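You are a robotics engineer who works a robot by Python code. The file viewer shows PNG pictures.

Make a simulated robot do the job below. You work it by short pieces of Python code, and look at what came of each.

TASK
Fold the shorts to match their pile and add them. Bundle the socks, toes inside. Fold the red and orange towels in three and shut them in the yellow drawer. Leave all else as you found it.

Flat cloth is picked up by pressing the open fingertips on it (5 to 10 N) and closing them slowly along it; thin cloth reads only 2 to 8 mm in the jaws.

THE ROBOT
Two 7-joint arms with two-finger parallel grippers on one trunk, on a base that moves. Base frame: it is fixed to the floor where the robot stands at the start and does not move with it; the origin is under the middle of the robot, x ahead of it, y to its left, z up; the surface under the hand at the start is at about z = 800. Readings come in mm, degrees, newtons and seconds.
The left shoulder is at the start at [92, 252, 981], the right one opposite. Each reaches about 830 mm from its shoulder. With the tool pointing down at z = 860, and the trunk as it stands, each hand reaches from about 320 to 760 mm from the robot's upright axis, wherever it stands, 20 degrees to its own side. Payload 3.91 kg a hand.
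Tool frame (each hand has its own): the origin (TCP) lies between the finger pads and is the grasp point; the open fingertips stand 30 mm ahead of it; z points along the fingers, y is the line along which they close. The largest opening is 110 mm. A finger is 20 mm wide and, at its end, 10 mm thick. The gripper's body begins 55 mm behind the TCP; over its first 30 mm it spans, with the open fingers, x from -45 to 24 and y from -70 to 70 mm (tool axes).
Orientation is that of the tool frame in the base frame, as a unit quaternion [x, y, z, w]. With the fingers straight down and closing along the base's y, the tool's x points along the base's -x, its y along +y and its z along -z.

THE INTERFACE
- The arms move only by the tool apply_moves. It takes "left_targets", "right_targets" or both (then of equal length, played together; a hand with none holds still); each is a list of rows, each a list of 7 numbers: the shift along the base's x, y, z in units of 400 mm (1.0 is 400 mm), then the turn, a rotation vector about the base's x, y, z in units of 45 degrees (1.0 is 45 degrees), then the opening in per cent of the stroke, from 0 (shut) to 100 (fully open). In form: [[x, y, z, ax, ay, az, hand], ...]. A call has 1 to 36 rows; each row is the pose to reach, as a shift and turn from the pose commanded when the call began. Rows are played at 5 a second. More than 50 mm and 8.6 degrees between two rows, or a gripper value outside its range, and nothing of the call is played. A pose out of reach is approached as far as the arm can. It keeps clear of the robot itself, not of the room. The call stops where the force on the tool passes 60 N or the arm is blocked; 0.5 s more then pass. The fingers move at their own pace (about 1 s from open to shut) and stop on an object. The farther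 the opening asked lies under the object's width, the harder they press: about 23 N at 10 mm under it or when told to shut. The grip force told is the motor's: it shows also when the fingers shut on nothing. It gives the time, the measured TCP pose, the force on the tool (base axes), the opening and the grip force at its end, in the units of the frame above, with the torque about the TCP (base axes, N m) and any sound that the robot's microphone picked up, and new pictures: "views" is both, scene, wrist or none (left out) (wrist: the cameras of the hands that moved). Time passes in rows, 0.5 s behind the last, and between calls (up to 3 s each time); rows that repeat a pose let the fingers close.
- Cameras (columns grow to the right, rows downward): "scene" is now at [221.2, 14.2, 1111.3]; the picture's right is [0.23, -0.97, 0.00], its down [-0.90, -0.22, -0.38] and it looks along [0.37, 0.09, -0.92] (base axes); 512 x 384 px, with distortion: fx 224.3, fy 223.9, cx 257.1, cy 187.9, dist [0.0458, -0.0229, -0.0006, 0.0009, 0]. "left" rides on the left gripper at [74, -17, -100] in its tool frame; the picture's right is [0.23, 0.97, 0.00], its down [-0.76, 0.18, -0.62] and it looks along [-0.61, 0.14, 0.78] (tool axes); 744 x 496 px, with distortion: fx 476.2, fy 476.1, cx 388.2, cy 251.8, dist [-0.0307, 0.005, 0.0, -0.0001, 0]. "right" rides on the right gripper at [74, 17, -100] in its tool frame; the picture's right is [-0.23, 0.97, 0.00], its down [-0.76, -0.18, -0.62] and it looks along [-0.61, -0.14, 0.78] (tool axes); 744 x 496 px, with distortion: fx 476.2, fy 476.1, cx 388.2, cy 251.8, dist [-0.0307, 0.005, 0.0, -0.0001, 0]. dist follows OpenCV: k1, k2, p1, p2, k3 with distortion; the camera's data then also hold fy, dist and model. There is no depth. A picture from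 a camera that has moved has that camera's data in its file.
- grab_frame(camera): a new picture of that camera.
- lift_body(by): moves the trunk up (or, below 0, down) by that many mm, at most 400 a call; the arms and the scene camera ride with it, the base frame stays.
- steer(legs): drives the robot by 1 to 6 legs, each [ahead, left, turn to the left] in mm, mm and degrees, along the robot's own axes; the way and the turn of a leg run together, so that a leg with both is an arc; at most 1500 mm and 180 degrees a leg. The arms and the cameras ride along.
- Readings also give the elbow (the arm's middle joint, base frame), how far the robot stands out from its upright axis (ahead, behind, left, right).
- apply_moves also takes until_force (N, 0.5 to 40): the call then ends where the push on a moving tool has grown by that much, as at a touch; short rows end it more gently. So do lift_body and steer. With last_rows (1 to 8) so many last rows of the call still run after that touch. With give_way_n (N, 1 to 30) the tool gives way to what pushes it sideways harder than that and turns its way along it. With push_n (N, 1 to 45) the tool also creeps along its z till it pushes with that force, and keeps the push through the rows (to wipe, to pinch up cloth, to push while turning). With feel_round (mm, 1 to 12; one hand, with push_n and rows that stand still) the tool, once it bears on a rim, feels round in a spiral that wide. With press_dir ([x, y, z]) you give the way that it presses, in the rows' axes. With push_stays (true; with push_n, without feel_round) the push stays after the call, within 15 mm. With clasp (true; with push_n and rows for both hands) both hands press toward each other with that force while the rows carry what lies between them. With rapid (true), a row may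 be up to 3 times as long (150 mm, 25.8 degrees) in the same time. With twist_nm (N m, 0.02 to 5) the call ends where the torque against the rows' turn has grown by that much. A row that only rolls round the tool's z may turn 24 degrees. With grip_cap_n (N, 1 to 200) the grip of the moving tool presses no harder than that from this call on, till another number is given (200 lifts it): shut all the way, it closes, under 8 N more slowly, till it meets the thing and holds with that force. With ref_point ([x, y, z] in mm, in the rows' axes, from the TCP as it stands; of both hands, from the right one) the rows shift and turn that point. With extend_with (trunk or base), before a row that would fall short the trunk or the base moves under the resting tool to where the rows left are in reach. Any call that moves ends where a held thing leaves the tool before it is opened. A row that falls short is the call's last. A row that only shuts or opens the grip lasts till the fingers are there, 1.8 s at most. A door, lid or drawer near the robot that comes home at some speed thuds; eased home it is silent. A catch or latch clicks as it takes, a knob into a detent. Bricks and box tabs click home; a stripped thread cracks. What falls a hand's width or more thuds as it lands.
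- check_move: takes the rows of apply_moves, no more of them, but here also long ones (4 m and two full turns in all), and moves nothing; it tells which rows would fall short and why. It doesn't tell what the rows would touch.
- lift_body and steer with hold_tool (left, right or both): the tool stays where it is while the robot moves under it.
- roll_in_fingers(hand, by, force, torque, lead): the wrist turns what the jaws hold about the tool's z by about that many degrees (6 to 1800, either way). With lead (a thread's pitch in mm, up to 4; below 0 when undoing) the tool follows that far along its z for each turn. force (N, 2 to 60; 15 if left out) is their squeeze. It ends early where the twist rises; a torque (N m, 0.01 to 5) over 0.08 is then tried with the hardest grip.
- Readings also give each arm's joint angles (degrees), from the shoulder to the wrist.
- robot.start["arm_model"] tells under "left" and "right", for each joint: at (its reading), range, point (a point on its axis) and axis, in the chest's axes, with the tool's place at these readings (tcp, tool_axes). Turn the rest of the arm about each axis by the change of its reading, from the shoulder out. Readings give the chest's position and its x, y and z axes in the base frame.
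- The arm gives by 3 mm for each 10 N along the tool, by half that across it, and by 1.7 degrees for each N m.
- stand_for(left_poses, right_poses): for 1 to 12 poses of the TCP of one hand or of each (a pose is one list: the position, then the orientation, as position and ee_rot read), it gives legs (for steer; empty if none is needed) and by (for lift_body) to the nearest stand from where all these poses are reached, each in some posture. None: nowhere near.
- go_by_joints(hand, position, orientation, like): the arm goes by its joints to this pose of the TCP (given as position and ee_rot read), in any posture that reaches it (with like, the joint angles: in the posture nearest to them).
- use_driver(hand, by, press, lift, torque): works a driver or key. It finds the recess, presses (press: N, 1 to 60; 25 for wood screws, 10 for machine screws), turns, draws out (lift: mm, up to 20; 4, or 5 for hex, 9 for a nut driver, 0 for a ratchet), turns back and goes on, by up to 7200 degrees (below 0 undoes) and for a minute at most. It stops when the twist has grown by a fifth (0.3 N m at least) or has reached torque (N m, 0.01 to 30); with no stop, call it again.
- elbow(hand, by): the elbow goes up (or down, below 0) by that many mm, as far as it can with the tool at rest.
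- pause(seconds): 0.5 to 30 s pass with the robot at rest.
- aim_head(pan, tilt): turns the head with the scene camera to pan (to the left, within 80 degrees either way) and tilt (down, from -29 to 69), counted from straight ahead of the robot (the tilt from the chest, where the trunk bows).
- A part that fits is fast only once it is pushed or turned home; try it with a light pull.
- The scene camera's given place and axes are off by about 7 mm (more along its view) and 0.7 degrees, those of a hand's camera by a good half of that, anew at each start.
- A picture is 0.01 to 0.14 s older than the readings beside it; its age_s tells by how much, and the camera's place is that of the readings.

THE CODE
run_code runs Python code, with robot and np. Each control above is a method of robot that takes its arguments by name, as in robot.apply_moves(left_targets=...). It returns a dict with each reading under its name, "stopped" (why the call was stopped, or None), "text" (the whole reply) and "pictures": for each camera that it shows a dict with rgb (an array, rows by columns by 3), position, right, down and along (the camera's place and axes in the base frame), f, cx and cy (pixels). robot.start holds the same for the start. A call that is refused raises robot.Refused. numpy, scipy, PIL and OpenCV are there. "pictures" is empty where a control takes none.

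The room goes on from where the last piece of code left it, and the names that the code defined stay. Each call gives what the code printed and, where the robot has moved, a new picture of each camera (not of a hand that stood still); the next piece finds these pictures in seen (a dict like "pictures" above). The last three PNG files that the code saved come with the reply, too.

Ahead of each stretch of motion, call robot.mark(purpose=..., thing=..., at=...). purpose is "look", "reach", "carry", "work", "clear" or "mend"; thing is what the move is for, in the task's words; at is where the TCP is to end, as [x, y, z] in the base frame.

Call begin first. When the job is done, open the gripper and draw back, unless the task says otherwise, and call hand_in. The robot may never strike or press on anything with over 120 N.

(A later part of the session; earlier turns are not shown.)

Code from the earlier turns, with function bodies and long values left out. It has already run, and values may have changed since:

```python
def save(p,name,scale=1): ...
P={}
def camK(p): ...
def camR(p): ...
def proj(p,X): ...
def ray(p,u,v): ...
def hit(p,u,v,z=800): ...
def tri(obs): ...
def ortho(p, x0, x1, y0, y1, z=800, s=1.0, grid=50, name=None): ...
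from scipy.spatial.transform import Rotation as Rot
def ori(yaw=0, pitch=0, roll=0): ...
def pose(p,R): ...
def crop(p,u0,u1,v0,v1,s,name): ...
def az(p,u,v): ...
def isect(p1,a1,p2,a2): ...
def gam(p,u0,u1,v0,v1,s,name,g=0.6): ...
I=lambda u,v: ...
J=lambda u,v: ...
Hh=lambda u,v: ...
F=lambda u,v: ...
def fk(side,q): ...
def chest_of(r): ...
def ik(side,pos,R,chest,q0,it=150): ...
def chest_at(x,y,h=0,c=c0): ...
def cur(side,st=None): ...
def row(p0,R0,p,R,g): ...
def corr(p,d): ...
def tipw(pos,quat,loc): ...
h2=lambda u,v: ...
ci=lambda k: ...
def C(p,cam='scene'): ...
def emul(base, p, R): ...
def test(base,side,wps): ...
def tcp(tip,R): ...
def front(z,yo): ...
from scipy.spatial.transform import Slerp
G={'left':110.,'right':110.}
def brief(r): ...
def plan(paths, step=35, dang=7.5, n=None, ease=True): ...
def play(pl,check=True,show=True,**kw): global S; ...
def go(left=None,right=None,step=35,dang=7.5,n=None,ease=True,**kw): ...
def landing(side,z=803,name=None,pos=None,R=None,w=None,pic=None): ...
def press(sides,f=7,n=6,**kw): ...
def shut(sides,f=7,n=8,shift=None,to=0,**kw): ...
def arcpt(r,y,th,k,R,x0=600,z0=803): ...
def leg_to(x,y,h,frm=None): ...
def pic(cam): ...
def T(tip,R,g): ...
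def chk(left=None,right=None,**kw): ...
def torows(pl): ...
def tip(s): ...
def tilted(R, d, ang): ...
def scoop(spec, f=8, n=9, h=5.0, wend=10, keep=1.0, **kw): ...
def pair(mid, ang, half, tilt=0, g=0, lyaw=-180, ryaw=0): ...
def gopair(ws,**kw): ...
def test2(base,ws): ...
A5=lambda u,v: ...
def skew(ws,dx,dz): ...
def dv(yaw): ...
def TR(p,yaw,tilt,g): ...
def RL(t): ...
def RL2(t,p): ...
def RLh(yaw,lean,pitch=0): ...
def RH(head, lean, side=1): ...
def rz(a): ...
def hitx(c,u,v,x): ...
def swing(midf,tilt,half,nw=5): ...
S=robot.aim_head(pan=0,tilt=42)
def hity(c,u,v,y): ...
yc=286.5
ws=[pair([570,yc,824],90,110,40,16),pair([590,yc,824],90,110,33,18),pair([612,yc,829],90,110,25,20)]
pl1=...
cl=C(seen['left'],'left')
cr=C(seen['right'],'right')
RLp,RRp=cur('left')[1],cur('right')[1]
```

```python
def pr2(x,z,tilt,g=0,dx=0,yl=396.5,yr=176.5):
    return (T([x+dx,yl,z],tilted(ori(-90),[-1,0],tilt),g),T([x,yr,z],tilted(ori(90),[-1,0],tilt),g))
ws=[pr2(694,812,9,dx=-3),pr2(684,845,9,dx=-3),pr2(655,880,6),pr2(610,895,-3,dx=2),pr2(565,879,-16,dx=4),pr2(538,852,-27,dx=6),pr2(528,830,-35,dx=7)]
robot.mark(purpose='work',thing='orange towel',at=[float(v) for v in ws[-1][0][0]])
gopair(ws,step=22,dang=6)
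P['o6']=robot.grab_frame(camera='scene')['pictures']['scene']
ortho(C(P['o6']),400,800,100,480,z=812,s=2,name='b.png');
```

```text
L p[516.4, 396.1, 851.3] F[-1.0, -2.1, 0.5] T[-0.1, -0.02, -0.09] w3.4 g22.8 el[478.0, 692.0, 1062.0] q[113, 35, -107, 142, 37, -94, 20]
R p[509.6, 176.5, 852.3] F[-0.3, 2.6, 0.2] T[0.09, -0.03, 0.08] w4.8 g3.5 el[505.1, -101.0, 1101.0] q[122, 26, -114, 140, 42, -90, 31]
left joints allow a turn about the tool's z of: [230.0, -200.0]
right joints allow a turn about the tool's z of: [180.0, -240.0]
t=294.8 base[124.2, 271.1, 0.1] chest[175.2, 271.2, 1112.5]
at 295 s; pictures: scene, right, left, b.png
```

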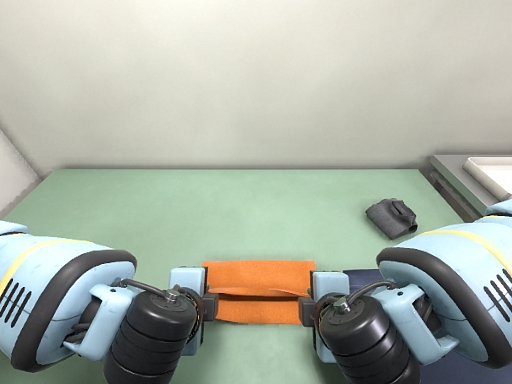

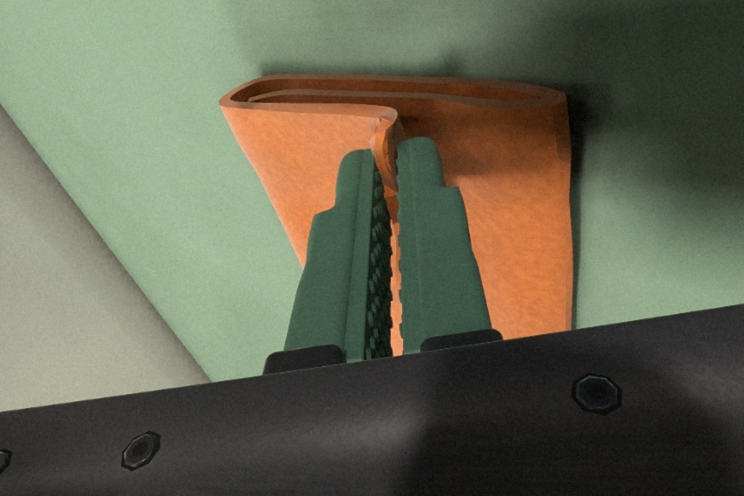

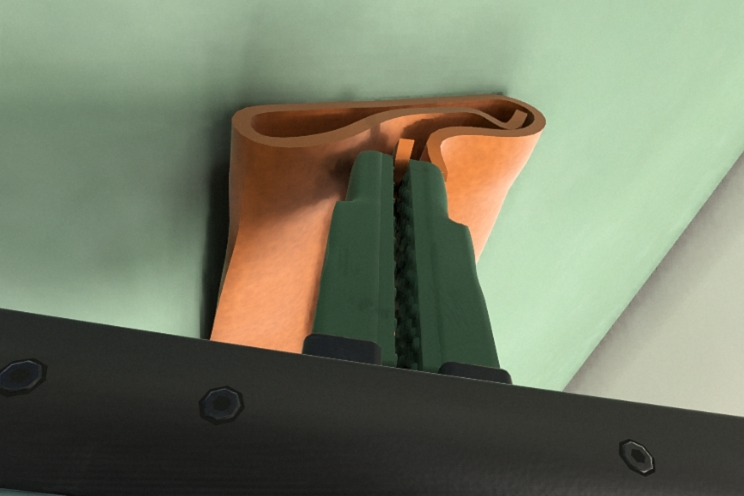

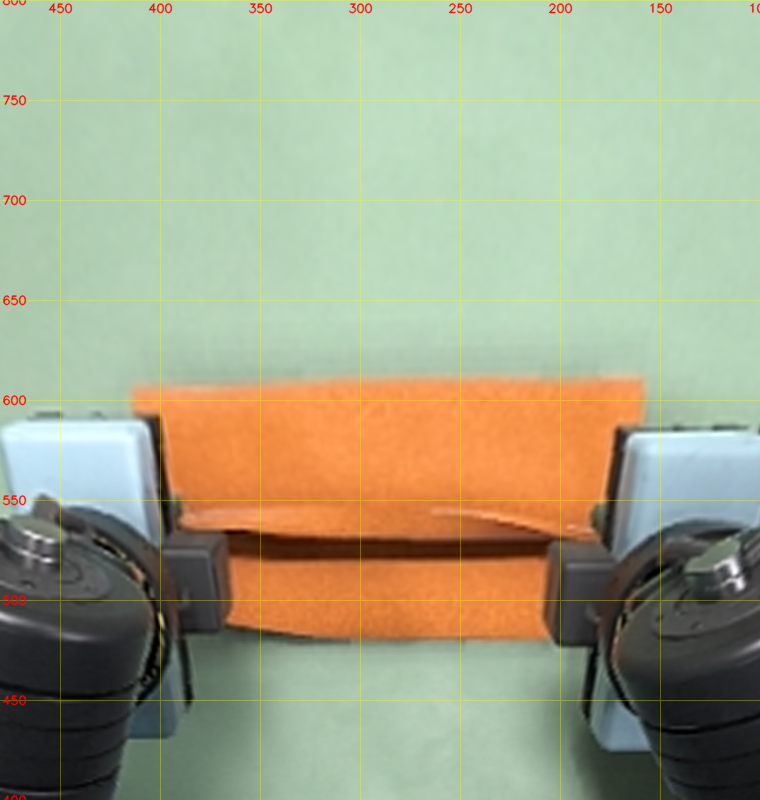

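```python
gam(seen['left'],330,560,80,230,4,'a.png',0.7); gam(seen['right'],280,510,60,230,4,'b.png',0.7)
print(tip('left'),tip('right'),G)
cl=C(seen['left'],'left');cr=C(seen['right'],'right')
print([hity(cl,u,v,413).round().tolist() for u,v in [(233,120),(546,122),(522,112),(436,140),(440,172),(406,140)]])
print([hity(cr,u,v,162).round().tolist() for u,v in [(220,102),(567,95),(250,98),(395,112),(378,140)]])
```

```text
[533.6 396.1 826.7] [526.7 176.7 827.6] {'left': np.float64(0.0), 'right': np.float64(0.0)}
[[489.0, 413.0, 810.0], [598.0, 413.0, 826.0], [594.0, 413.0, 817.0], [541.0, 413.0, 830.0], [530.0, 413.0, 845.0], [532.0, 413.0, 828.0]]
[[613.0, 162.0, 817.0], [484.0, 162.0, 804.0], [600.0, 162.0, 813.0], [529.0, 162.0, 818.0], [524.0, 162.0, 834.0]]
at 295 s; pictures: a.png, b.png
```

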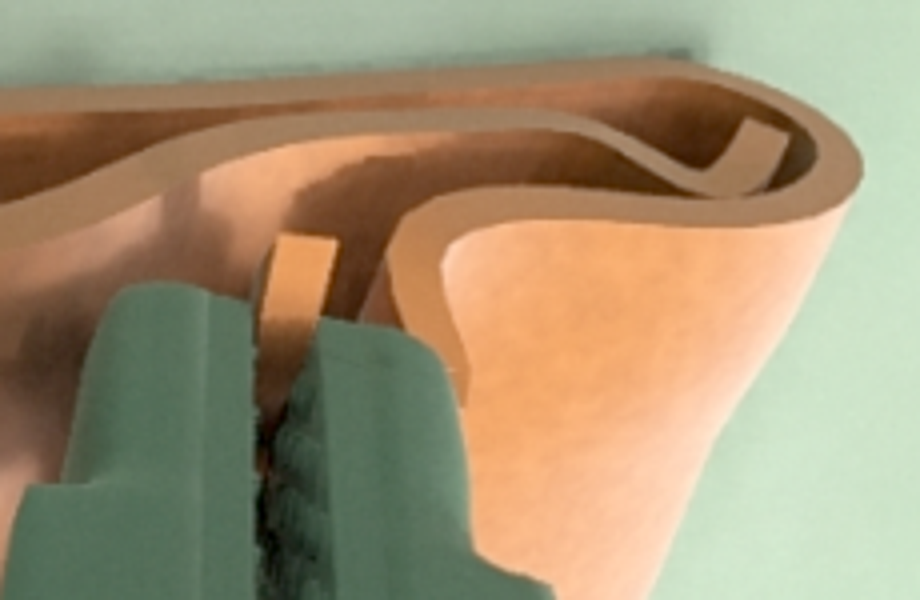

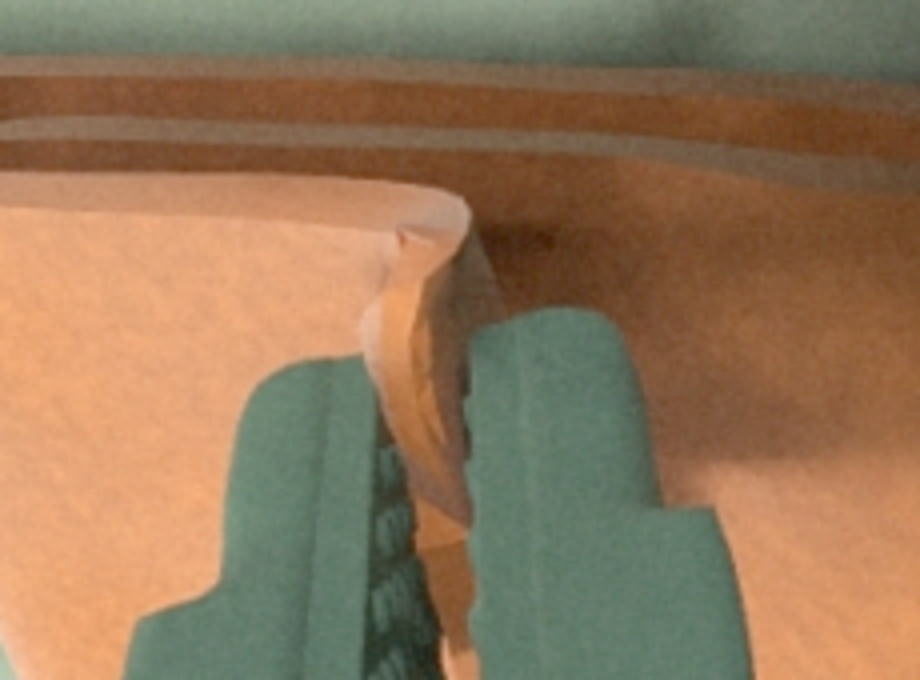

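```python
ws=[pr2(519,830,-33,0,dx=6),pr2(514,831,-31,15,dx=6),pr2(497,831,-22,17,dx=4),pr2(481,834,-13,17,dx=2),pr2(480,860,-7,22),pr2(500,915,-3,30)]
print(chk(left=[w[0] for w in ws],right=[w[1] for w in ws],step=22,dang=6))
robot.mark(purpose='clear',thing='orange towel',at=[float(v) for v in ws[-1][0][0]])
gopair(ws,step=22,dang=6)
P['o7']=robot.grab_frame(camera='scene')['pictures']['scene']
ortho(C(P['o7']),400,800,100,480,z=812,s=2,name='b.png');
```

```text
every row is in reach
L p[499.3, 397.9, 944.7] F[-0.3, 0.6, 0.1] T[-0.08, -0.04, -0.02] w30.0 g0.0 el[472.0, 705.8, 1121.9] q[123, 38, -88, 130, 93, -92, 2]
R p[499.2, 176.2, 944.4] F[-0.2, 0.0, -0.5] T[0.0, -0.03, 0.02] w28.8 g0.1 el[487.2, -131.0, 1154.0] q[130, 32, -94, 128, 95, -86, 5]
left joints allow a turn about the tool's z of: [170.0, -170.0]
right joints allow a turn about the tool's z of: [170.0, -170.0]
t=297.3 base[124.1, 271.1, 0.1] chest[175.1, 271.2, 1111.9]
at 297 s; pictures: scene, right, left, b.png
```

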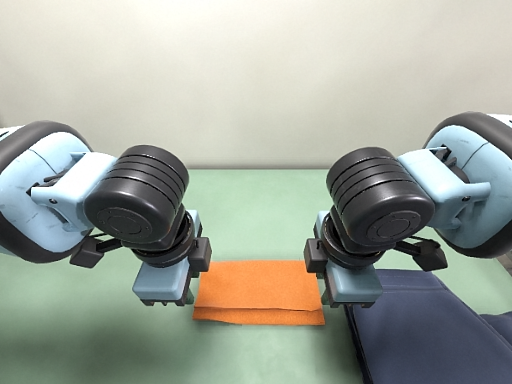

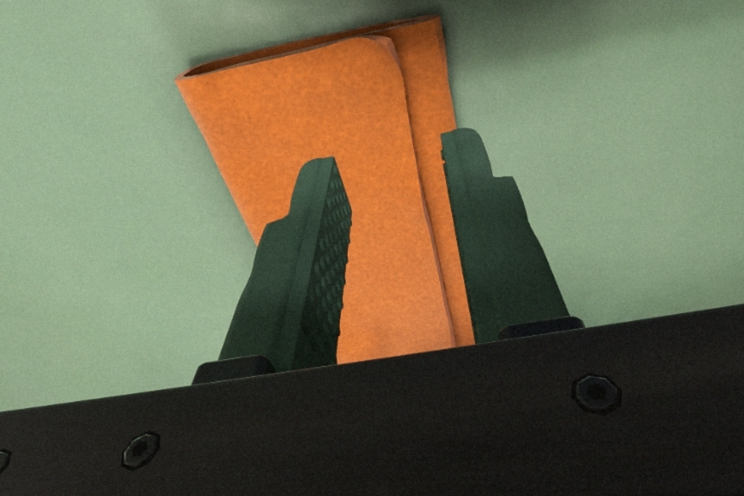

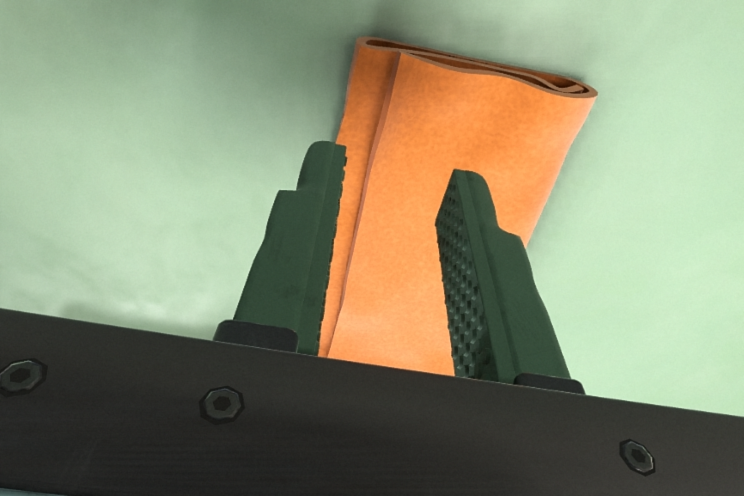

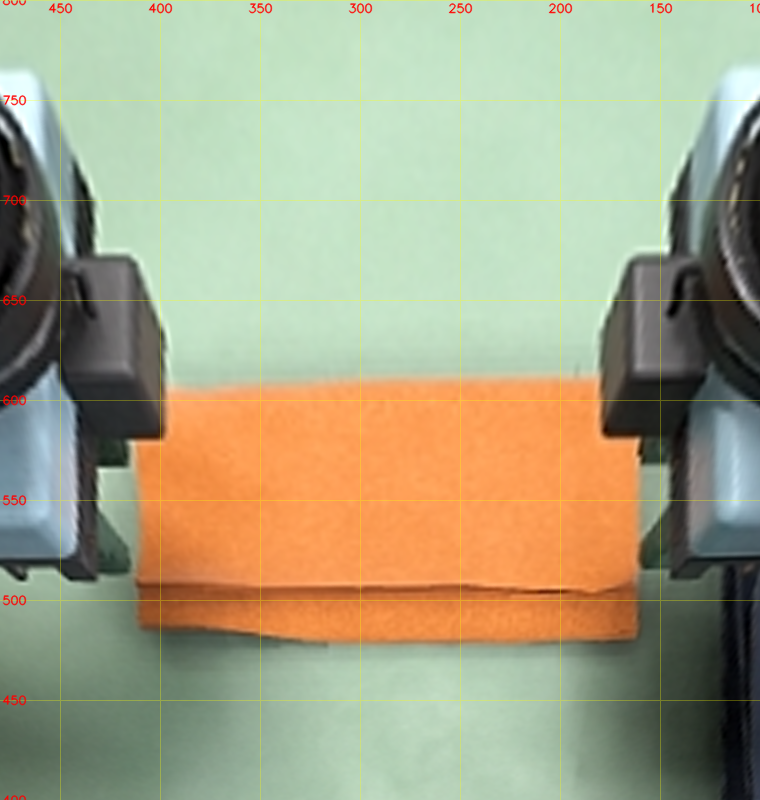

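```python
cl=C(seen['left'],'left');cr=C(seen['right'],'right')
print('L',hit(cl,357,42,810).round(1),hit(cl,399,53,821).round(1),hit(cl,597,95,815).round(1))
print('L mid',hit(cl,340,135,810).round(1),hit(cl,372,160,818).round(1),hit(cl,560,170,814).round(1))
print('R',hit(cr,441,18,806).round(1),hit(cr,392,39,816).round(1),hit(cr,176,80,812).round(1))
print('R mid',hit(cr,453,120,806).round(1),hit(cr,412,130,815).round(1),hit(cr,215,165,811).round(1))
gam(seen['left'],340,620,20,130,4,'a.png',0.7); gam(seen['right'],165,455,5,115,4,'b.png',0.7)
```

```text
L [485.5 408.9 810. ] [504.2 411.1 821. ] [604.9 410.6 815. ]
L mid [485.1 361.9 810. ] [503.2 355.2 818. ] [605.5 367.5 814. ]
R [480.2 161.5 806. ] [502.9 163.4 816. ] [610.1 161.1 812. ]
R mid [481.4 210.8 806. ] [502.2 208.1 815. ] [611.8 208.7 811. ]
at 297 s; pictures: a.png, b.png
```

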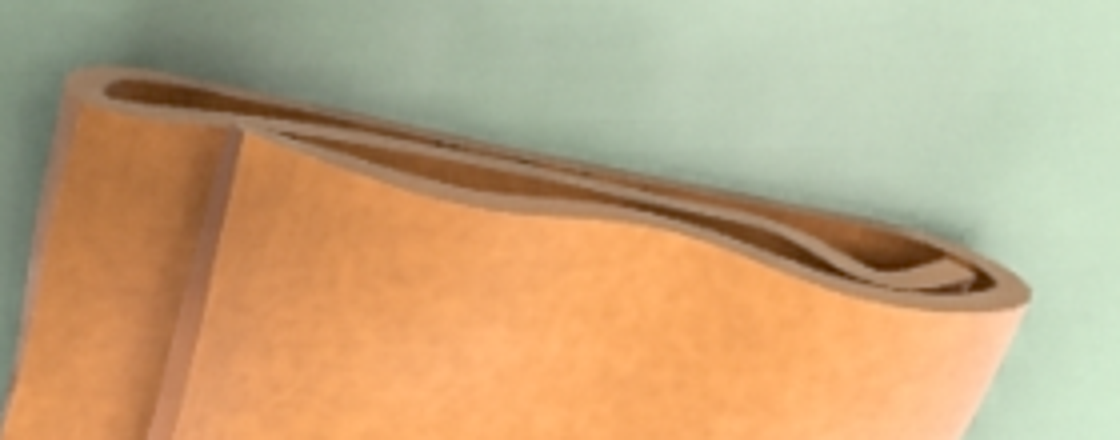

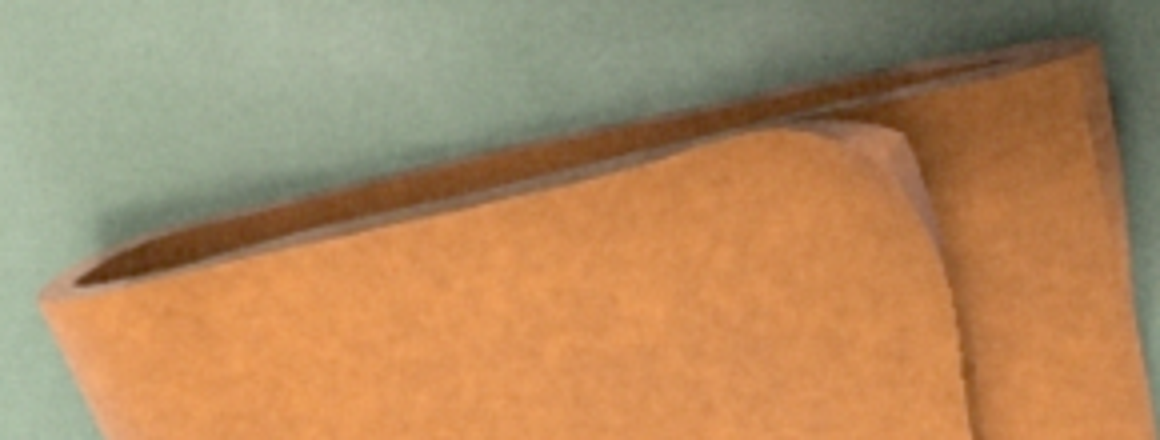

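```python
i_=C(P['i']);j_=C(P['j']);l_=C(P['l'])
print('mountR',tri([(i_,259.3,188),(j_,387,354),(l_,148.5,319.5)]))
print('mountL',tri([(i_,191,188),(j_,306.5,303),(l_,45,377)]))
print('bendR',tri([(i_,258.5,201.5),(j_,383,372),(l_,151.5,338.5)]))
print('bendL',tri([(i_,190,201.5),(j_,301,315)]))
print('front BR',tri([(i_,332.5,197),(l_,232,282)]),'BL',tri([(i_,121.5,198.5),(j_,245,274)]))
def RD(p,side): # fingers forward-down by pitch p, closing in the vertical plane
    return tilted(ori(90 if side=='right' else -90),[1,0],p)
for base in [(-340,100,0),(-380,100,0),(-380,150,0),(-420,150,0)]:
  for p in (45,60):
    R=RD(p,'right'); print(base,p,test(base,'right',[(np.array([150,45,760]),R),(np.array([212,45,690]),R),(np.array([100,45,690]),R),(np.array([-20,45,690]),R)])[:130])
```

```text
mountR (array([261.1, -28.8, 702.5]), [[0.1, 0.3], [0.1, -0.2], [-0.2, -0.1]])
mountL (array([260.2, 131.4, 701.9]), [[0.2, 0.4], [0.4, -1.1], [-0.0, 1.2]])
bendR (array([214.8, -27.4, 719.9]), [[0.3, -0.3], [-0.4, 0.7], [-0.4, -0.3]])
bendL (array([223.1, 126.7, 705. ]), [[0.1, -0.4], [-0.2, 0.4]])
front BR (array([ 255.8, -207. ,  673.5]), [[0.2, 0.3], [-0.3, -0.2]]) BL (array([247.1, 302. , 674.4]), [[-0.1, 0.4], [0.3, -0.3]])
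(-340, 100, 0) 45 every row is in reach
(-340, 100, 0) 60 every row is in reach
(-380, 100, 0) 45 every row is in reach
(-380, 100, 0) 60 every row is in reach
(-380, 150, 0) 45 every row is in reach
(-380, 150, 0) 60 every row is in reach
(-420, 150, 0) 45 every row is in reach
(-420, 150, 0) 60 every row is in reach
at 297 s; pictures: scene
```

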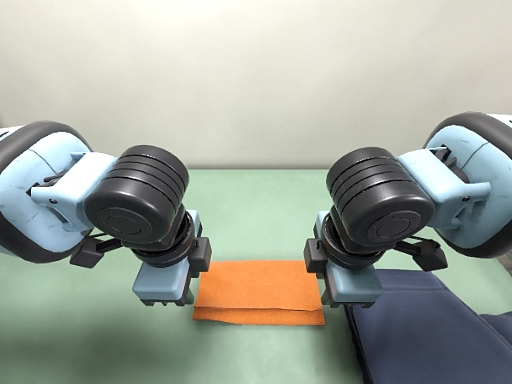

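```python
base=(-350,55,0)
for p in (45,55):
    R=RD(p,'right'); print(base,p,test(base,'right',[(np.array([150,45,760]),R),(np.array([212,45,712]),R),(np.array([100,45,712]),R),(np.array([-30,45,712]),R)])[:130])
robot.mark(purpose='reach',thing='yellow drawer',at=[212,45,712])
S=robot.steer(legs=[leg_to(*base)]); brief(S)
P['d1']=S['pictures']['scene']
gam(P['d1'],150,370,200,384,4,'a.png',0.8)
```

```text
(-350, 55, 0) 45 every row is in reach
(-350, 55, 0) 55 every row is in reach
L p[26.3, 182.0, 944.6] F[0.0, 0.3, 0.3] T[-0.04, -0.01, -0.02] w30.0 g0.0 el[-0.1, 490.0, 1122.1] q[124, 38, -87, 130, 92, -92, 2]
R p[25.7, -39.9, 944.0] F[-0.2, -0.1, -0.4] T[0.03, -0.04, 0.03] w28.8 g0.1 el[11.0, -347.0, 1153.9] q[130, 32, -94, 128, 95, -86, 5]
t=300.4 base[-350.7, 56.7, -0.2] chest[-297.9, 56.8, 1111.8]
at 300 s; pictures: scene, right, left, a.png
```

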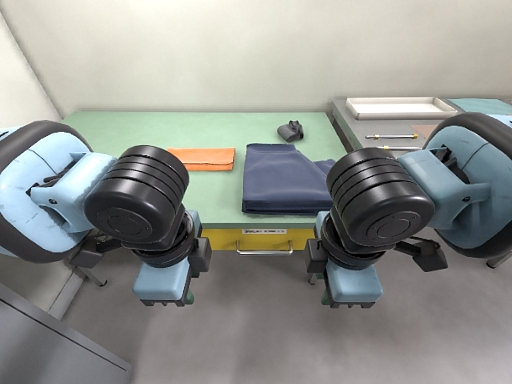

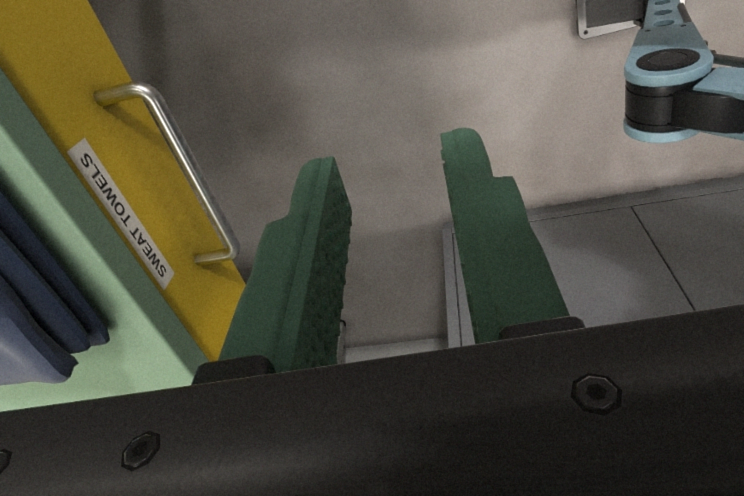

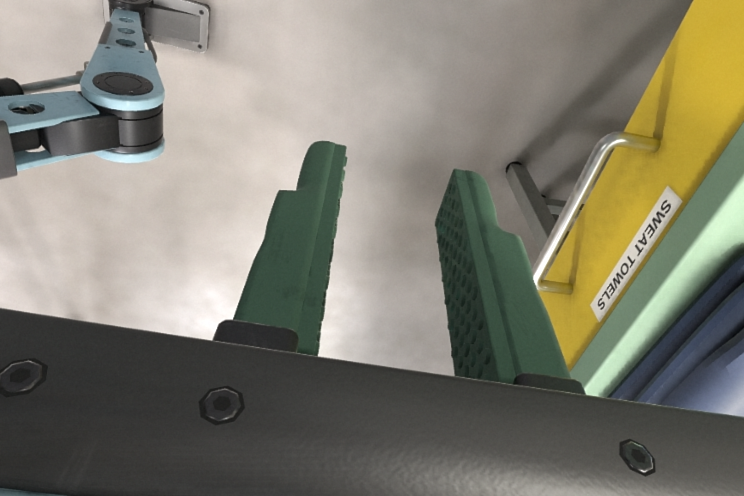

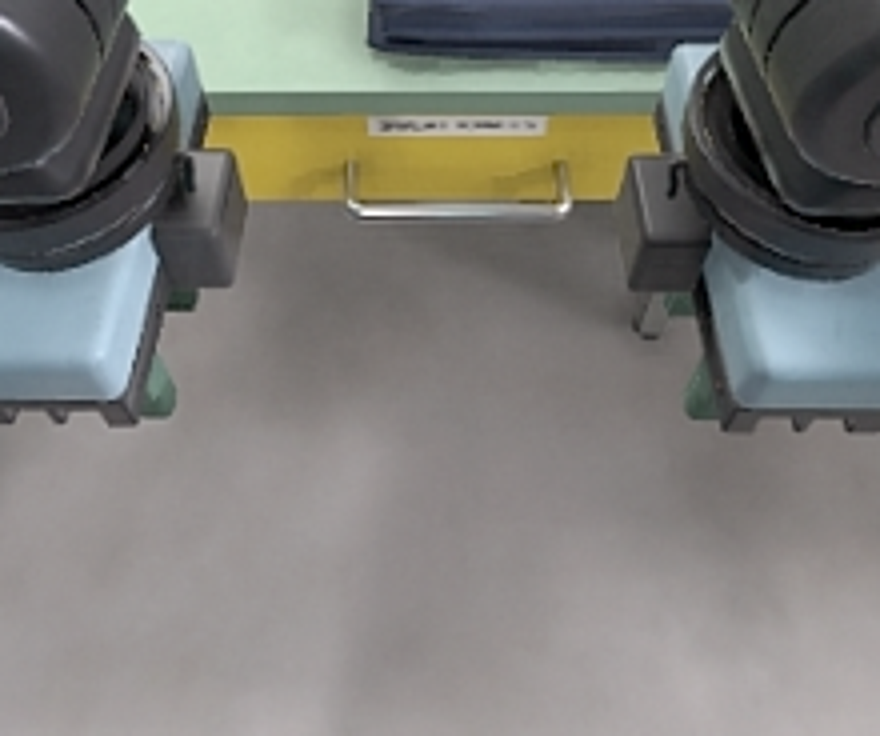

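```python
cl=C(seen['left'],'left');cr=C(seen['right'],'right');sc=C(P['d1'])
print('mountL',tri([(cl,657,146),(cr,197,260),(sc,150+353/4,200+163/4)]))
print('mountR',tri([(cl,570,289),(cr,97,98),(sc,150+559/4,200+163/4)]))
print('bendL',tri([(cl,606,141),(cr,234,253),(sc,150+354/4,200+209/4)]))
print('bendR',tri([(cr,148,91),(sc,150+566/4,200+209/4),(cl,535,283)]))
print('label',tri([(cl,683,200),(cr,164,289)]),tri([(cl,600,322),(cr,67,152)]))
print('front bottom',hitx(cl,692,2,262).round(),hitx(cr,80,2,262).round(),hitx(sc,150+280/4,200+201/4,262).round())
print('front top',hitx(cl,700,180,262).round(),hitx(cr,100,205,262).round())
print('knee',tri([(cl,123,85),(cr,667,60)]))
print(S['text'])
```

```text
mountL (array([267.3, 133. , 696.5]), [[-2.6, 0.6], [-2.0, -0.0], [-0.6, 0.1]])
mountR (array([270.1, -28.9, 694.8]), [[-0.5, -0.5], [-0.9, 0.9], [0.2, 0.1]])
bendL (array([224.3, 129. , 699.3]), [[0.5, 1.9], [-0.6, -0.8], [-0.7, 0.4]])
bendR (array([228.3, -27. , 696.6]), [[-3.7, -0.4], [-0.7, 0.2], [-2.0, 0.1]])
label (array([268.2, 118.6, 753.2]), [[-1.8, -0.8], [-1.3, 0.9]]) (array([269.6, -13.2, 754.2]), [[-1.5, -0.8], [-2.0, 1.0]])
front bottom [262. 233. 653.] [262. -90. 664.] [262. 191. 652.]
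front top [262. 141. 764.] [262.  26. 763.]
knee (array([-180.3,   62.3,  609.4]), [[-1.8, -0.0], [-1.9, 0.2]])
time_s: 300.4
left_position: [26.3, 182.0, 944.6]
left_ee_rot: [0.709, 0.705, 0.019, 0.017]
left_ft_force: [0.0, 0.3, 0.3]
left_wrist_torque: [-0.04, -0.01, -0.02]
left_grip_width: 30.0
left_grasp_force: 0.0
left_joint angles: [123.5, 38.2, -87.4, 130.4, 92.5, -92.0, 2.2]
left_elbow: [-0.1, 490.0, 1122.1]
right_position: [25.7, -39.9, 944.0]
right_ee_rot: [0.707, -0.707, 0.022, -0.017]
right_ft_force: [-0.2, -0.1, -0.4]
right_wrist_torque: [0.03, -0.04, 0.03]
right_grip_width: 28.8
right_grasp_force: 0.1
right_joint angles: [130.0, 31.8, -94.3, 127.6, 94.6, -86.2, 5.1]
right_elbow: [11.0, -347.0, 1153.9]
trunk travel left (down, up): [-366.0, 148.0]
robot x, y, heading: [-350.7, 56.7, -0.2]
stands out: [440.0, 300.0, 500.0, 460.0]
chest position: [-297.9, 56.8, 1111.8]
chest axes: [[0.869, -0.0037, -0.4947], [0.0042, 1.0, -0.0001], [0.4947, -0.0019, 0.869]]
head pan, tilt: [0.0, 41.9]
stops so far: 1
at 300 s; pictures: none, as the robot has not moved
```

```python
RDr=RD(50,'right'); dz=RDr.apply([0,0,1]); Hb=np.array([225.5,48,698]); pg=Hb-7*dz
Rw=[(np.array([95,15,835]),RD(32,'right'),32),(pg-65*dz,RDr,32),(pg,RDr,32)]
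robot.mark(purpose='reach',thing='yellow drawer',at=[float(v) for v in pg])
go(right=Rw,step=32,dang=7,until_force=None) if False else go(right=Rw,step=32,dang=7)
```

```text
L p[25.1, 181.5, 944.9] F[-0.5, 0.3, 0.1] T[-0.05, -0.06, -0.01] w30.0 g0.0 el[-1.0, 488.9, 1122.1] q[123, 38, -88, 130, 92, -92, 2]
R p[219.0, 48.2, 703.1] F[-0.4, -0.2, -0.5] T[0.01, -0.08, 0.04] w31.7 g0.0 el[36.9, -200.1, 1004.0] q[105, 5, -123, 85, 21, -68, 26]
right joints allow a turn about the tool's z of: [220.0, -220.0]
t=303.4 base[-351.2, 56.4, -0.2] chest[-299.2, 56.6, 1112.2]
at 303 s; pictures: scene, right
```

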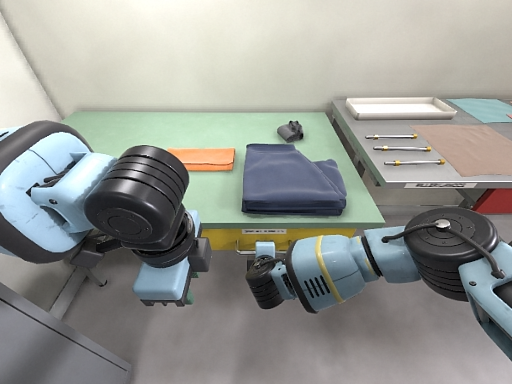

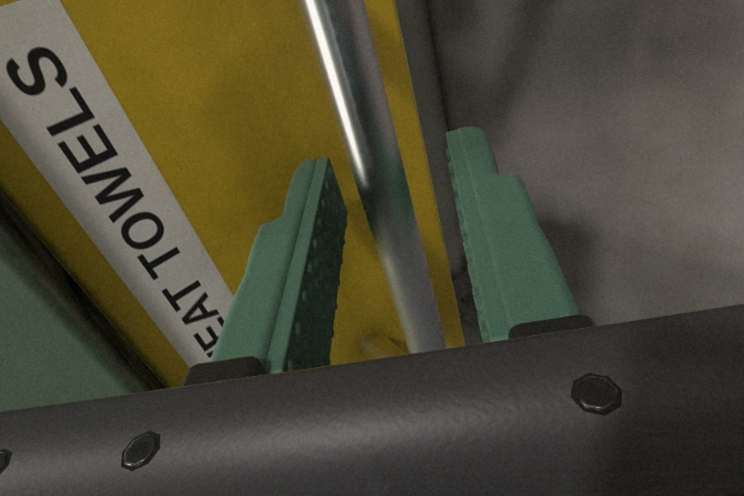

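```python
p0,R0=cur('right')
play({'right':[(p0,R0,0),(p0,R0,0)]},check=False)
p0,R0=cur('right')
robot.mark(purpose='work',thing='yellow drawer',at=[float(p0[0]-200),float(p0[1]),float(p0[2])])
xs=np.cumsum([4,8,12,16,18,18,18,18,18,18,16,14,10,8,4])
play({'right':[(p0+[-x,0,0],R0,0) for x in xs]},give_way_n=8)
```

```text
L p[24.9, 181.5, 944.7] F[-0.2, 0.4, 0.1] T[-0.04, -0.02, -0.01] w30.0 g0.1 el[-0.9, 489.9, 1121.9] q[123, 38, -88, 130, 92, -92, 2]
R p[219.5, 47.5, 704.0] F[0.6, -1.1, 3.7] T[-0.12, -0.09, 0.09] w11.8 g23.0 el[37.0, -201.2, 1004.0] q[105, 5, -123, 85, 20, -68, 26]
right joints allow a turn about the tool's z of: [220.0, -220.0]
t=304.3 base[-351.2, 56.4, -0.2] chest[-299.3, 56.5, 1112.1]
L p[25.2, 181.3, 944.7] F[-0.5, 0.3, 0.0] T[-0.03, -0.06, -0.01] w30.0 g0.0 el[-0.9, 489.9, 1121.9] q[123, 38, -88, 130, 92, -92, 2]
R p[21.5, 46.1, 703.8] F[4.0, -3.4, 3.0] T[-0.19, -0.17, 0.12] w11.8 g22.9 el[13.0, -199.9, 947.0] q[95, 5, -125, 114, 10, -101, 37]
right joints allow a turn about the tool's z of: [210.0, -90.0]
t=307.7 base[-351.2, 56.4, -0.2] chest[-299.0, 56.3, 1112.1]
at 308 s; pictures: scene, right
```

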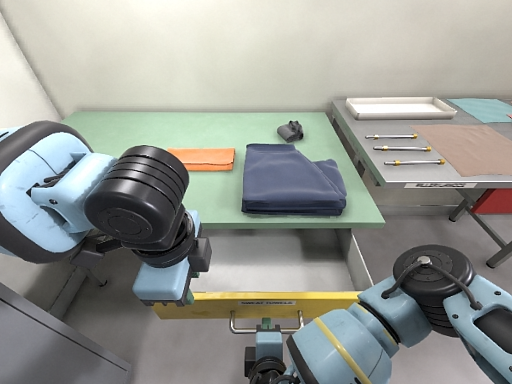

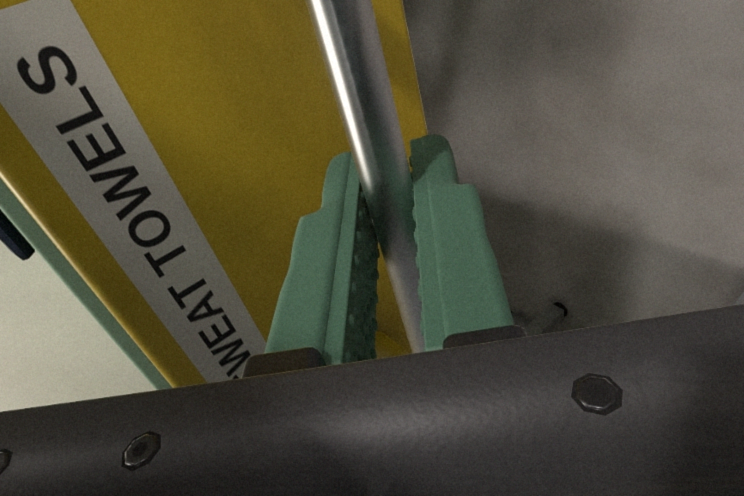

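```python
P['d2']=seen['scene']; sc=C(P['d2'])
gam(P['d2'],140,400,205,335,4,'a.png',0.8)
print(np.round(sc['position']))
print('front top near/far',hit(sc,280,299.5,765).round(),hit(sc,280,292,765).round())
print('side top',hit(sc,352,229,750).round(),hit(sc,371,284,750).round())
for z in (650,660,670): print('floor edge',z,hit(sc,338,232,z).round(),hit(sc,356,288,z).round())
```

```text
[-140.   71. 1283.]
front top near/far [ 67.  20. 765.] [ 84.  19. 765.]
side top [ 275. -206.  750.] [ 112. -200.  750.]
floor edge 650 [ 340. -206.  650.] [ 148. -205.  650.]
floor edge 660 [ 332. -202.  660.] [ 143. -201.  660.]
floor edge 670 [ 324. -197.  670.] [ 139. -196.  670.]
at 308 s; pictures: a.png
```

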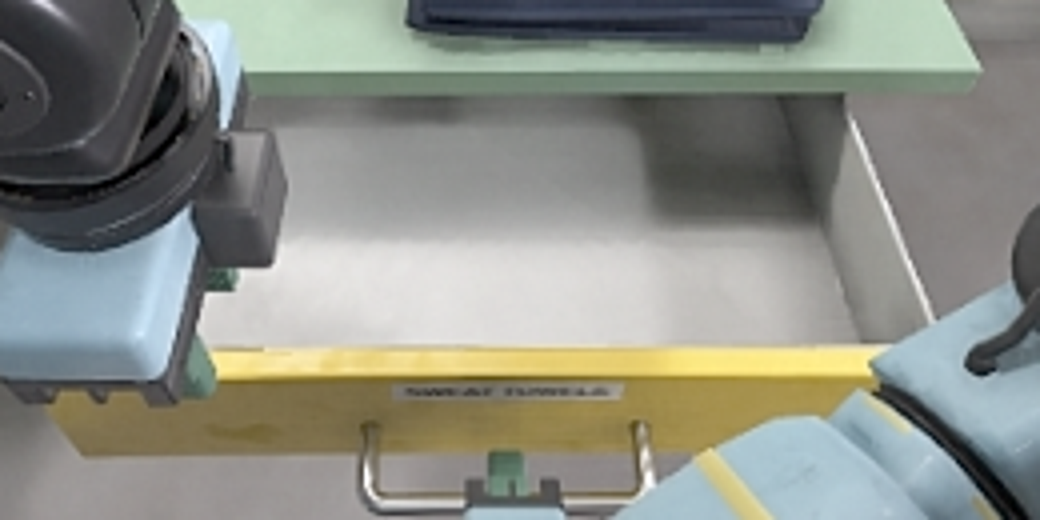

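```python
def ham(x,yc,z,half,tilt,g=0,pitch=0,yaw=0):
    u=rz(yaw).apply([0,1,0]); m=np.array([x,yc,z],float)
    return (T(m+half*u,tilted(ori(yaw,pitch),-u,tilt),g),T(m-half*u,tilted(ori(yaw,pitch),u,tilt),g))
p0,R0=cur('right'); dz=R0.apply([0,0,1])
Rw=[(p0,R0,30),(p0-32*dz,R0,32),(np.array([15,35,810]),tilted(ori(70),[1,0],32),36),(np.array([120,28,900]),tilted(ori(30),[1,0],12),40),ham(255,142,885,111,8,40)[1]]
pL,RL0=cur('left'); eL=ham(255,142,885,111,8,40)[0]; sl=Slerp([0,1],Rot.concatenate([RL0,eL[1]]))
Lw=[(pL+(eL[0]-pL)*k,sl(k),30+10*k) for k in (0.01,.1,.4,.72,1)]
print(chk(left=Lw,right=Rw,step=40,dang=8))
go(left=Lw,right=Rw,step=40,dang=8) if False else None
robot.mark(purpose='reach',thing='orange towel',at=[546,175,835])
go(left=Lw,right=Rw,step=40,dang=8)
for b in [(-60,200,0),(-70,190,0)]: print(b,test2(b,[ham(546,286,850,111,8),ham(546,286,803,111,8),ham(546,286,803,97,25),ham(546,286,900,97,30)]))
for b in [(-200,40,0),(-250,40,0),(-300,40,0)]: print(b,test2(b,[ham(175,50,880,97,30),ham(175,50,750,97,30),ham(175,50,670,97,25),ham(175,50,672,135,5),ham(175,50,850,135,5)]))
```

```text
every row is in reach
L p[255.9, 258.2, 914.8] F[-0.5, 0.4, -0.2] T[-0.06, -0.07, 0.0] w39.1 g0.1 el[11.2, 471.0, 1095.2] q[118, 35, -87, 77, 94, -86, 43]
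R p[252.9, 28.6, 913.3] F[0.0, 0.3, -0.2] T[-0.04, -0.01, 0.0] w40.7 g0.1 el[45.1, -220.9, 1045.1] q[108, 9, -69, 66, 76, -96, 53]
left joints allow a turn about the tool's z of: [210.0, -130.0]
right joints allow a turn about the tool's z of: [120.0, -220.0]
t=312.1 base[-351.2, 56.5, -0.2] chest[-299.2, 56.8, 1112.6]
(-60, 200, 0) every row is in reach
(-70, 190, 0) every row is in reach
(-200, 40, 0) every row is in reach
(-250, 40, 0) every row is in reach
(-300, 40, 0) every row is in reach
at 312 s; pictures: scene, right, left
```

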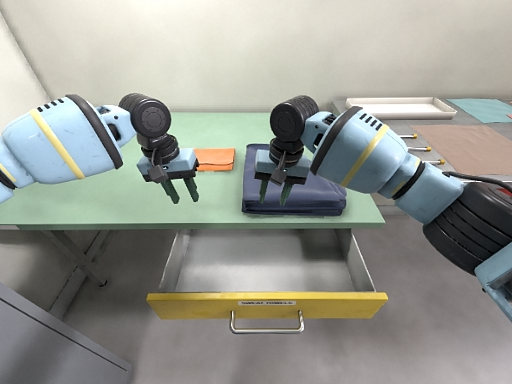

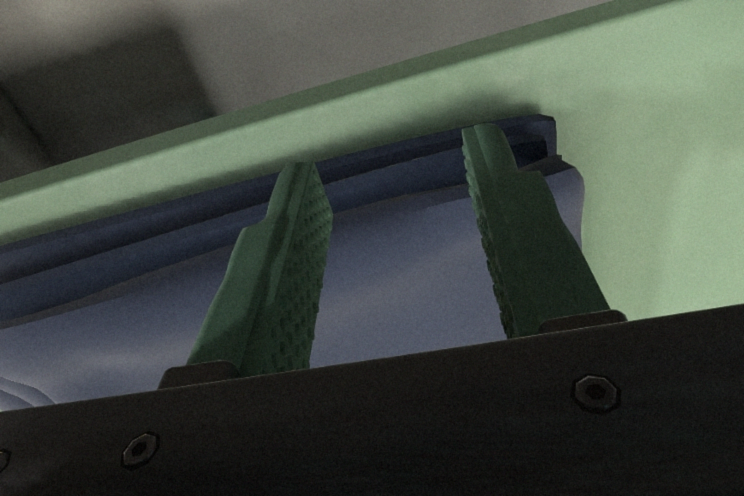

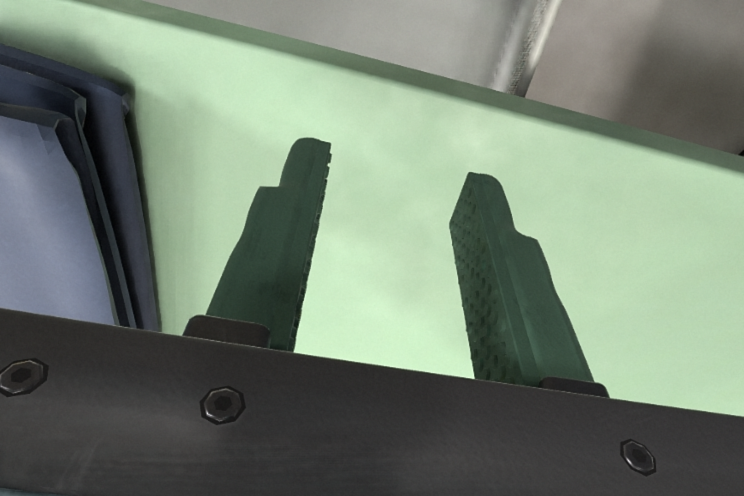

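```python
P['d3']=seen['scene']
robot.mark(purpose='reach',thing='orange towel',at=[546,397,835])
S=robot.steer(legs=[leg_to(-68,188,0)]); brief(S)
```

```text
L p[535.6, 390.1, 914.6] F[-0.2, -0.1, 0.1] T[0.01, -0.02, 0.01] w39.1 g0.1 el[289.9, 602.9, 1095.0] q[118, 35, -87, 78, 94, -86, 43]
R p[532.9, 160.7, 913.2] F[0.0, 0.0, -0.3] T[0.0, -0.02, 0.01] w40.7 g0.0 el[324.9, -90.0, 1045.1] q[108, 9, -69, 66, 76, -95, 54]
t=314.6 base[-73.6, 186.1, 0.1] chest[-19.1, 187.8, 1112.7]
at 315 s; pictures: scene, right, left
```

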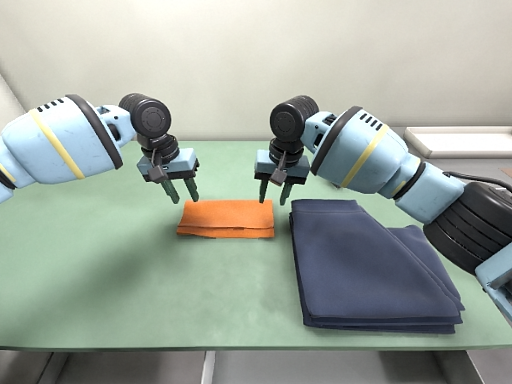

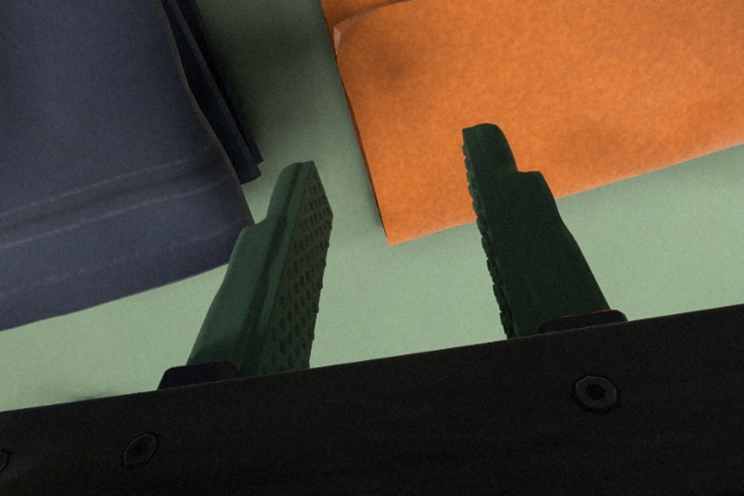

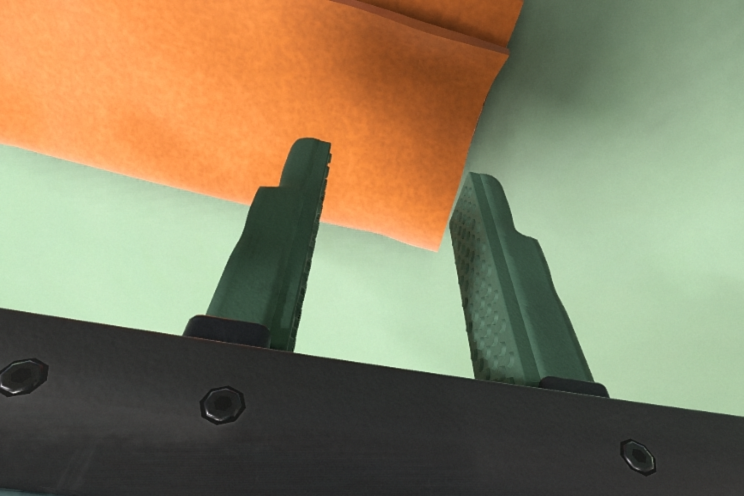

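```python
cl=C(seen['left'],'left');cr=C(seen['right'],'right')
print('L',hit(cl,509,54,820).round(1),hit(cl,480,120,814).round(1),hit(cl,437,251,815).round(1),hit(cl,523,2,810).round(1))
print('R',hit(cr,335,30,815).round(1),hit(cr,352,115,806).round(1),hit(cr,389,246,812).round(1),hit(cr,321,2,806).round(1))
wL,wR=ham(546,286,805,111,9,42)
landing('left',806,'a.png',pos=wL[0],R=wL[1],w=42); landing('right',806,'b.png',pos=wR[0],R=wR[1],w=42);
```

```text
L [504.8 414.9 820. ] [534.4 413.7 814. ] [605.5 415.5 815. ] [488.1 414.6 810. ]
R [505.8 159.7 815. ] [543. 157. 806.] [613.4 156.9 812. ] [496.8 157.4 806. ]
at 315 s; pictures: a.png, b.png
```

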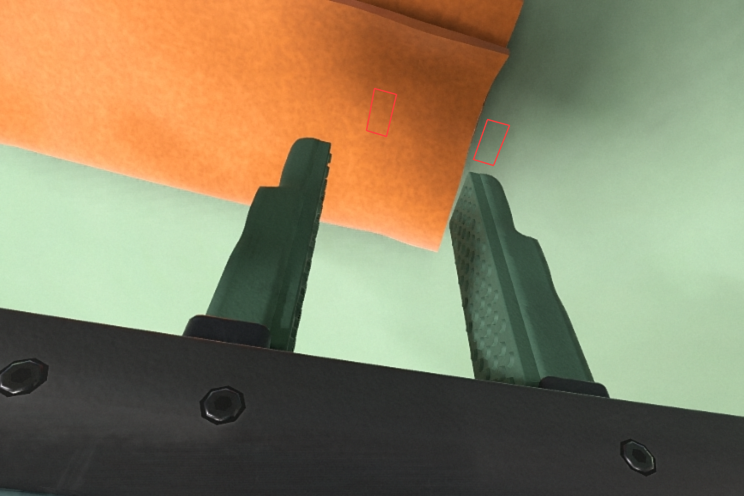

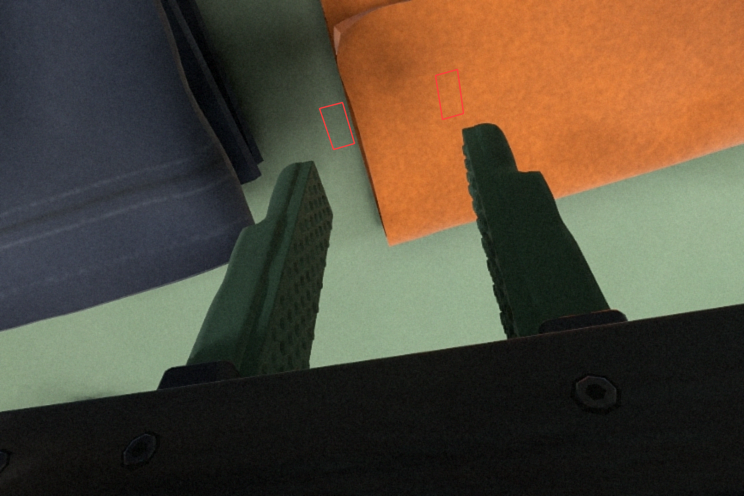

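```python
robot.mark(purpose='reach',thing='orange towel',at=[547,400,835])
gopair([ham(547,286,850,114,9,42),ham(547,286,813,114,9,42)],step=30,show=False)
press(['left','right'],f=8,n=5); print(tip('left'),tip('right'))
scoop({'left':[0,-1],'right':[0,1]},f=8,h=7.5,wend=14)
print(tip('left'),tip('right'))
```

```text
L p[546.6, 403.3, 834.8] F[0.0, 1.4, 5.9] T[-0.14, -0.03, 0.02] w42.0 g0.0 el[288.1, 599.1, 1053.0] q[109, 34, -87, 72, 90, -79, 37]
R p[547.1, 169.4, 833.9] F[0.0, -1.4, 6.4] T[0.12, -0.02, 0.01] w40.7 g0.0 el[319.0, -68.0, 1009.9] q[102, 5, -70, 57, 72, -88, 47]
left joints allow a turn about the tool's z of: [200.0, -130.0]
right joints allow a turn about the tool's z of: [130.0, -220.0]
t=317.2 base[-73.3, 186.3, 0.1] chest[-20.1, 187.6, 1112.7]
[546.7 398.5 805.2] [547.2 174.1 804.3]
L p[546.1, 393.8, 834.2] F[0.3, 1.0, 7.7] T[-0.04, -0.05, 0.0] w11.5 g22.8 el[279.1, 609.0, 1038.0] q[106, 36, -82, 71, 95, -75, 32]
R p[547.1, 177.7, 833.4] F[0.5, -1.1, 8.6] T[0.03, 0.04, 0.0] w14.5 g21.9 el[312.2, -85.1, 993.1] q[98, 8, -66, 60, 74, -82, 45]
left joints allow a turn about the tool's z of: [200.0, -140.0]
right joints allow a turn about the tool's z of: [130.0, -210.0]
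t=319.5 base[-73.2, 186.3, 0.1] chest[-20.3, 187.6, 1112.7]
[546.3 383.9 805.9] [547.2 187.7 805.1]
at 320 s; pictures: scene, right, left
```

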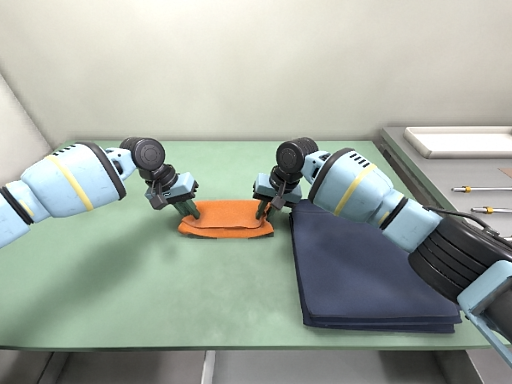

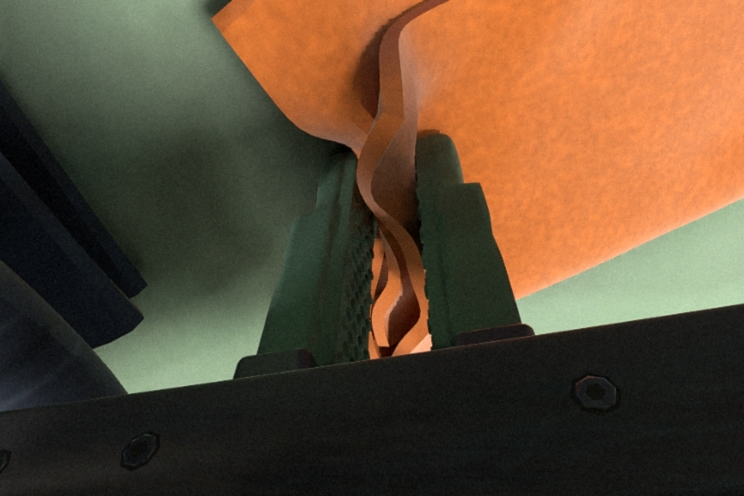

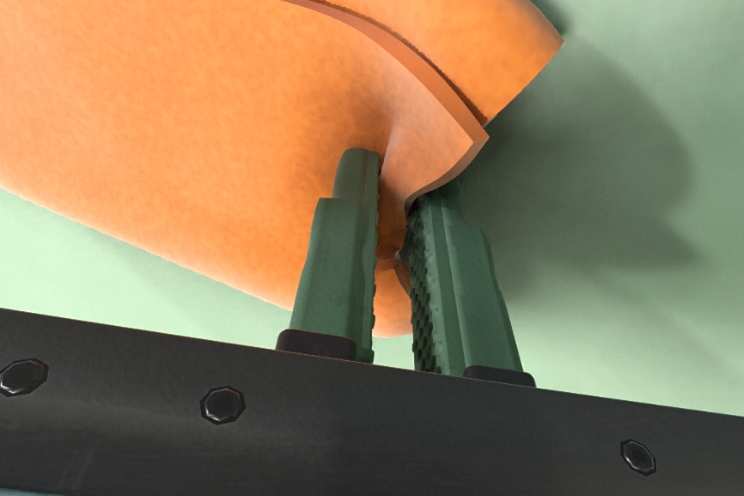

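```python
robot.mark(purpose='carry',thing='orange towel',at=[175,147,700])
gopair([ham(547,286,825,98,24),ham(545,286,870,98,30),ham(535,286,905,98,30)],step=20,dang=5)
gam(robot.grab_frame(camera='scene')['pictures']['scene'],150,310,130,250,6,'a.png',0.8)
```

```text
L p[535.5, 398.9, 927.0] F[-0.4, -0.3, 0.4] T[0.04, -0.03, -0.01] w11.1 g21.5 el[264.9, 637.0, 1063.1] q[109, 41, -75, 76, 106, -80, 33]
R p[535.0, 173.8, 925.9] F[0.0, 0.5, -0.5] T[-0.04, 0.0, -0.01] w14.1 g20.6 el[312.9, -118.0, 1008.1] q[100, 13, -57, 71, 81, -86, 49]
left joints allow a turn about the tool's z of: [200.0, -140.0]
right joints allow a turn about the tool's z of: [120.0, -220.0]
t=321.4 base[-73.3, 186.3, 0.1] chest[-19.2, 188.0, 1112.9]
at 321 s; pictures: scene, right, left, a.png
```

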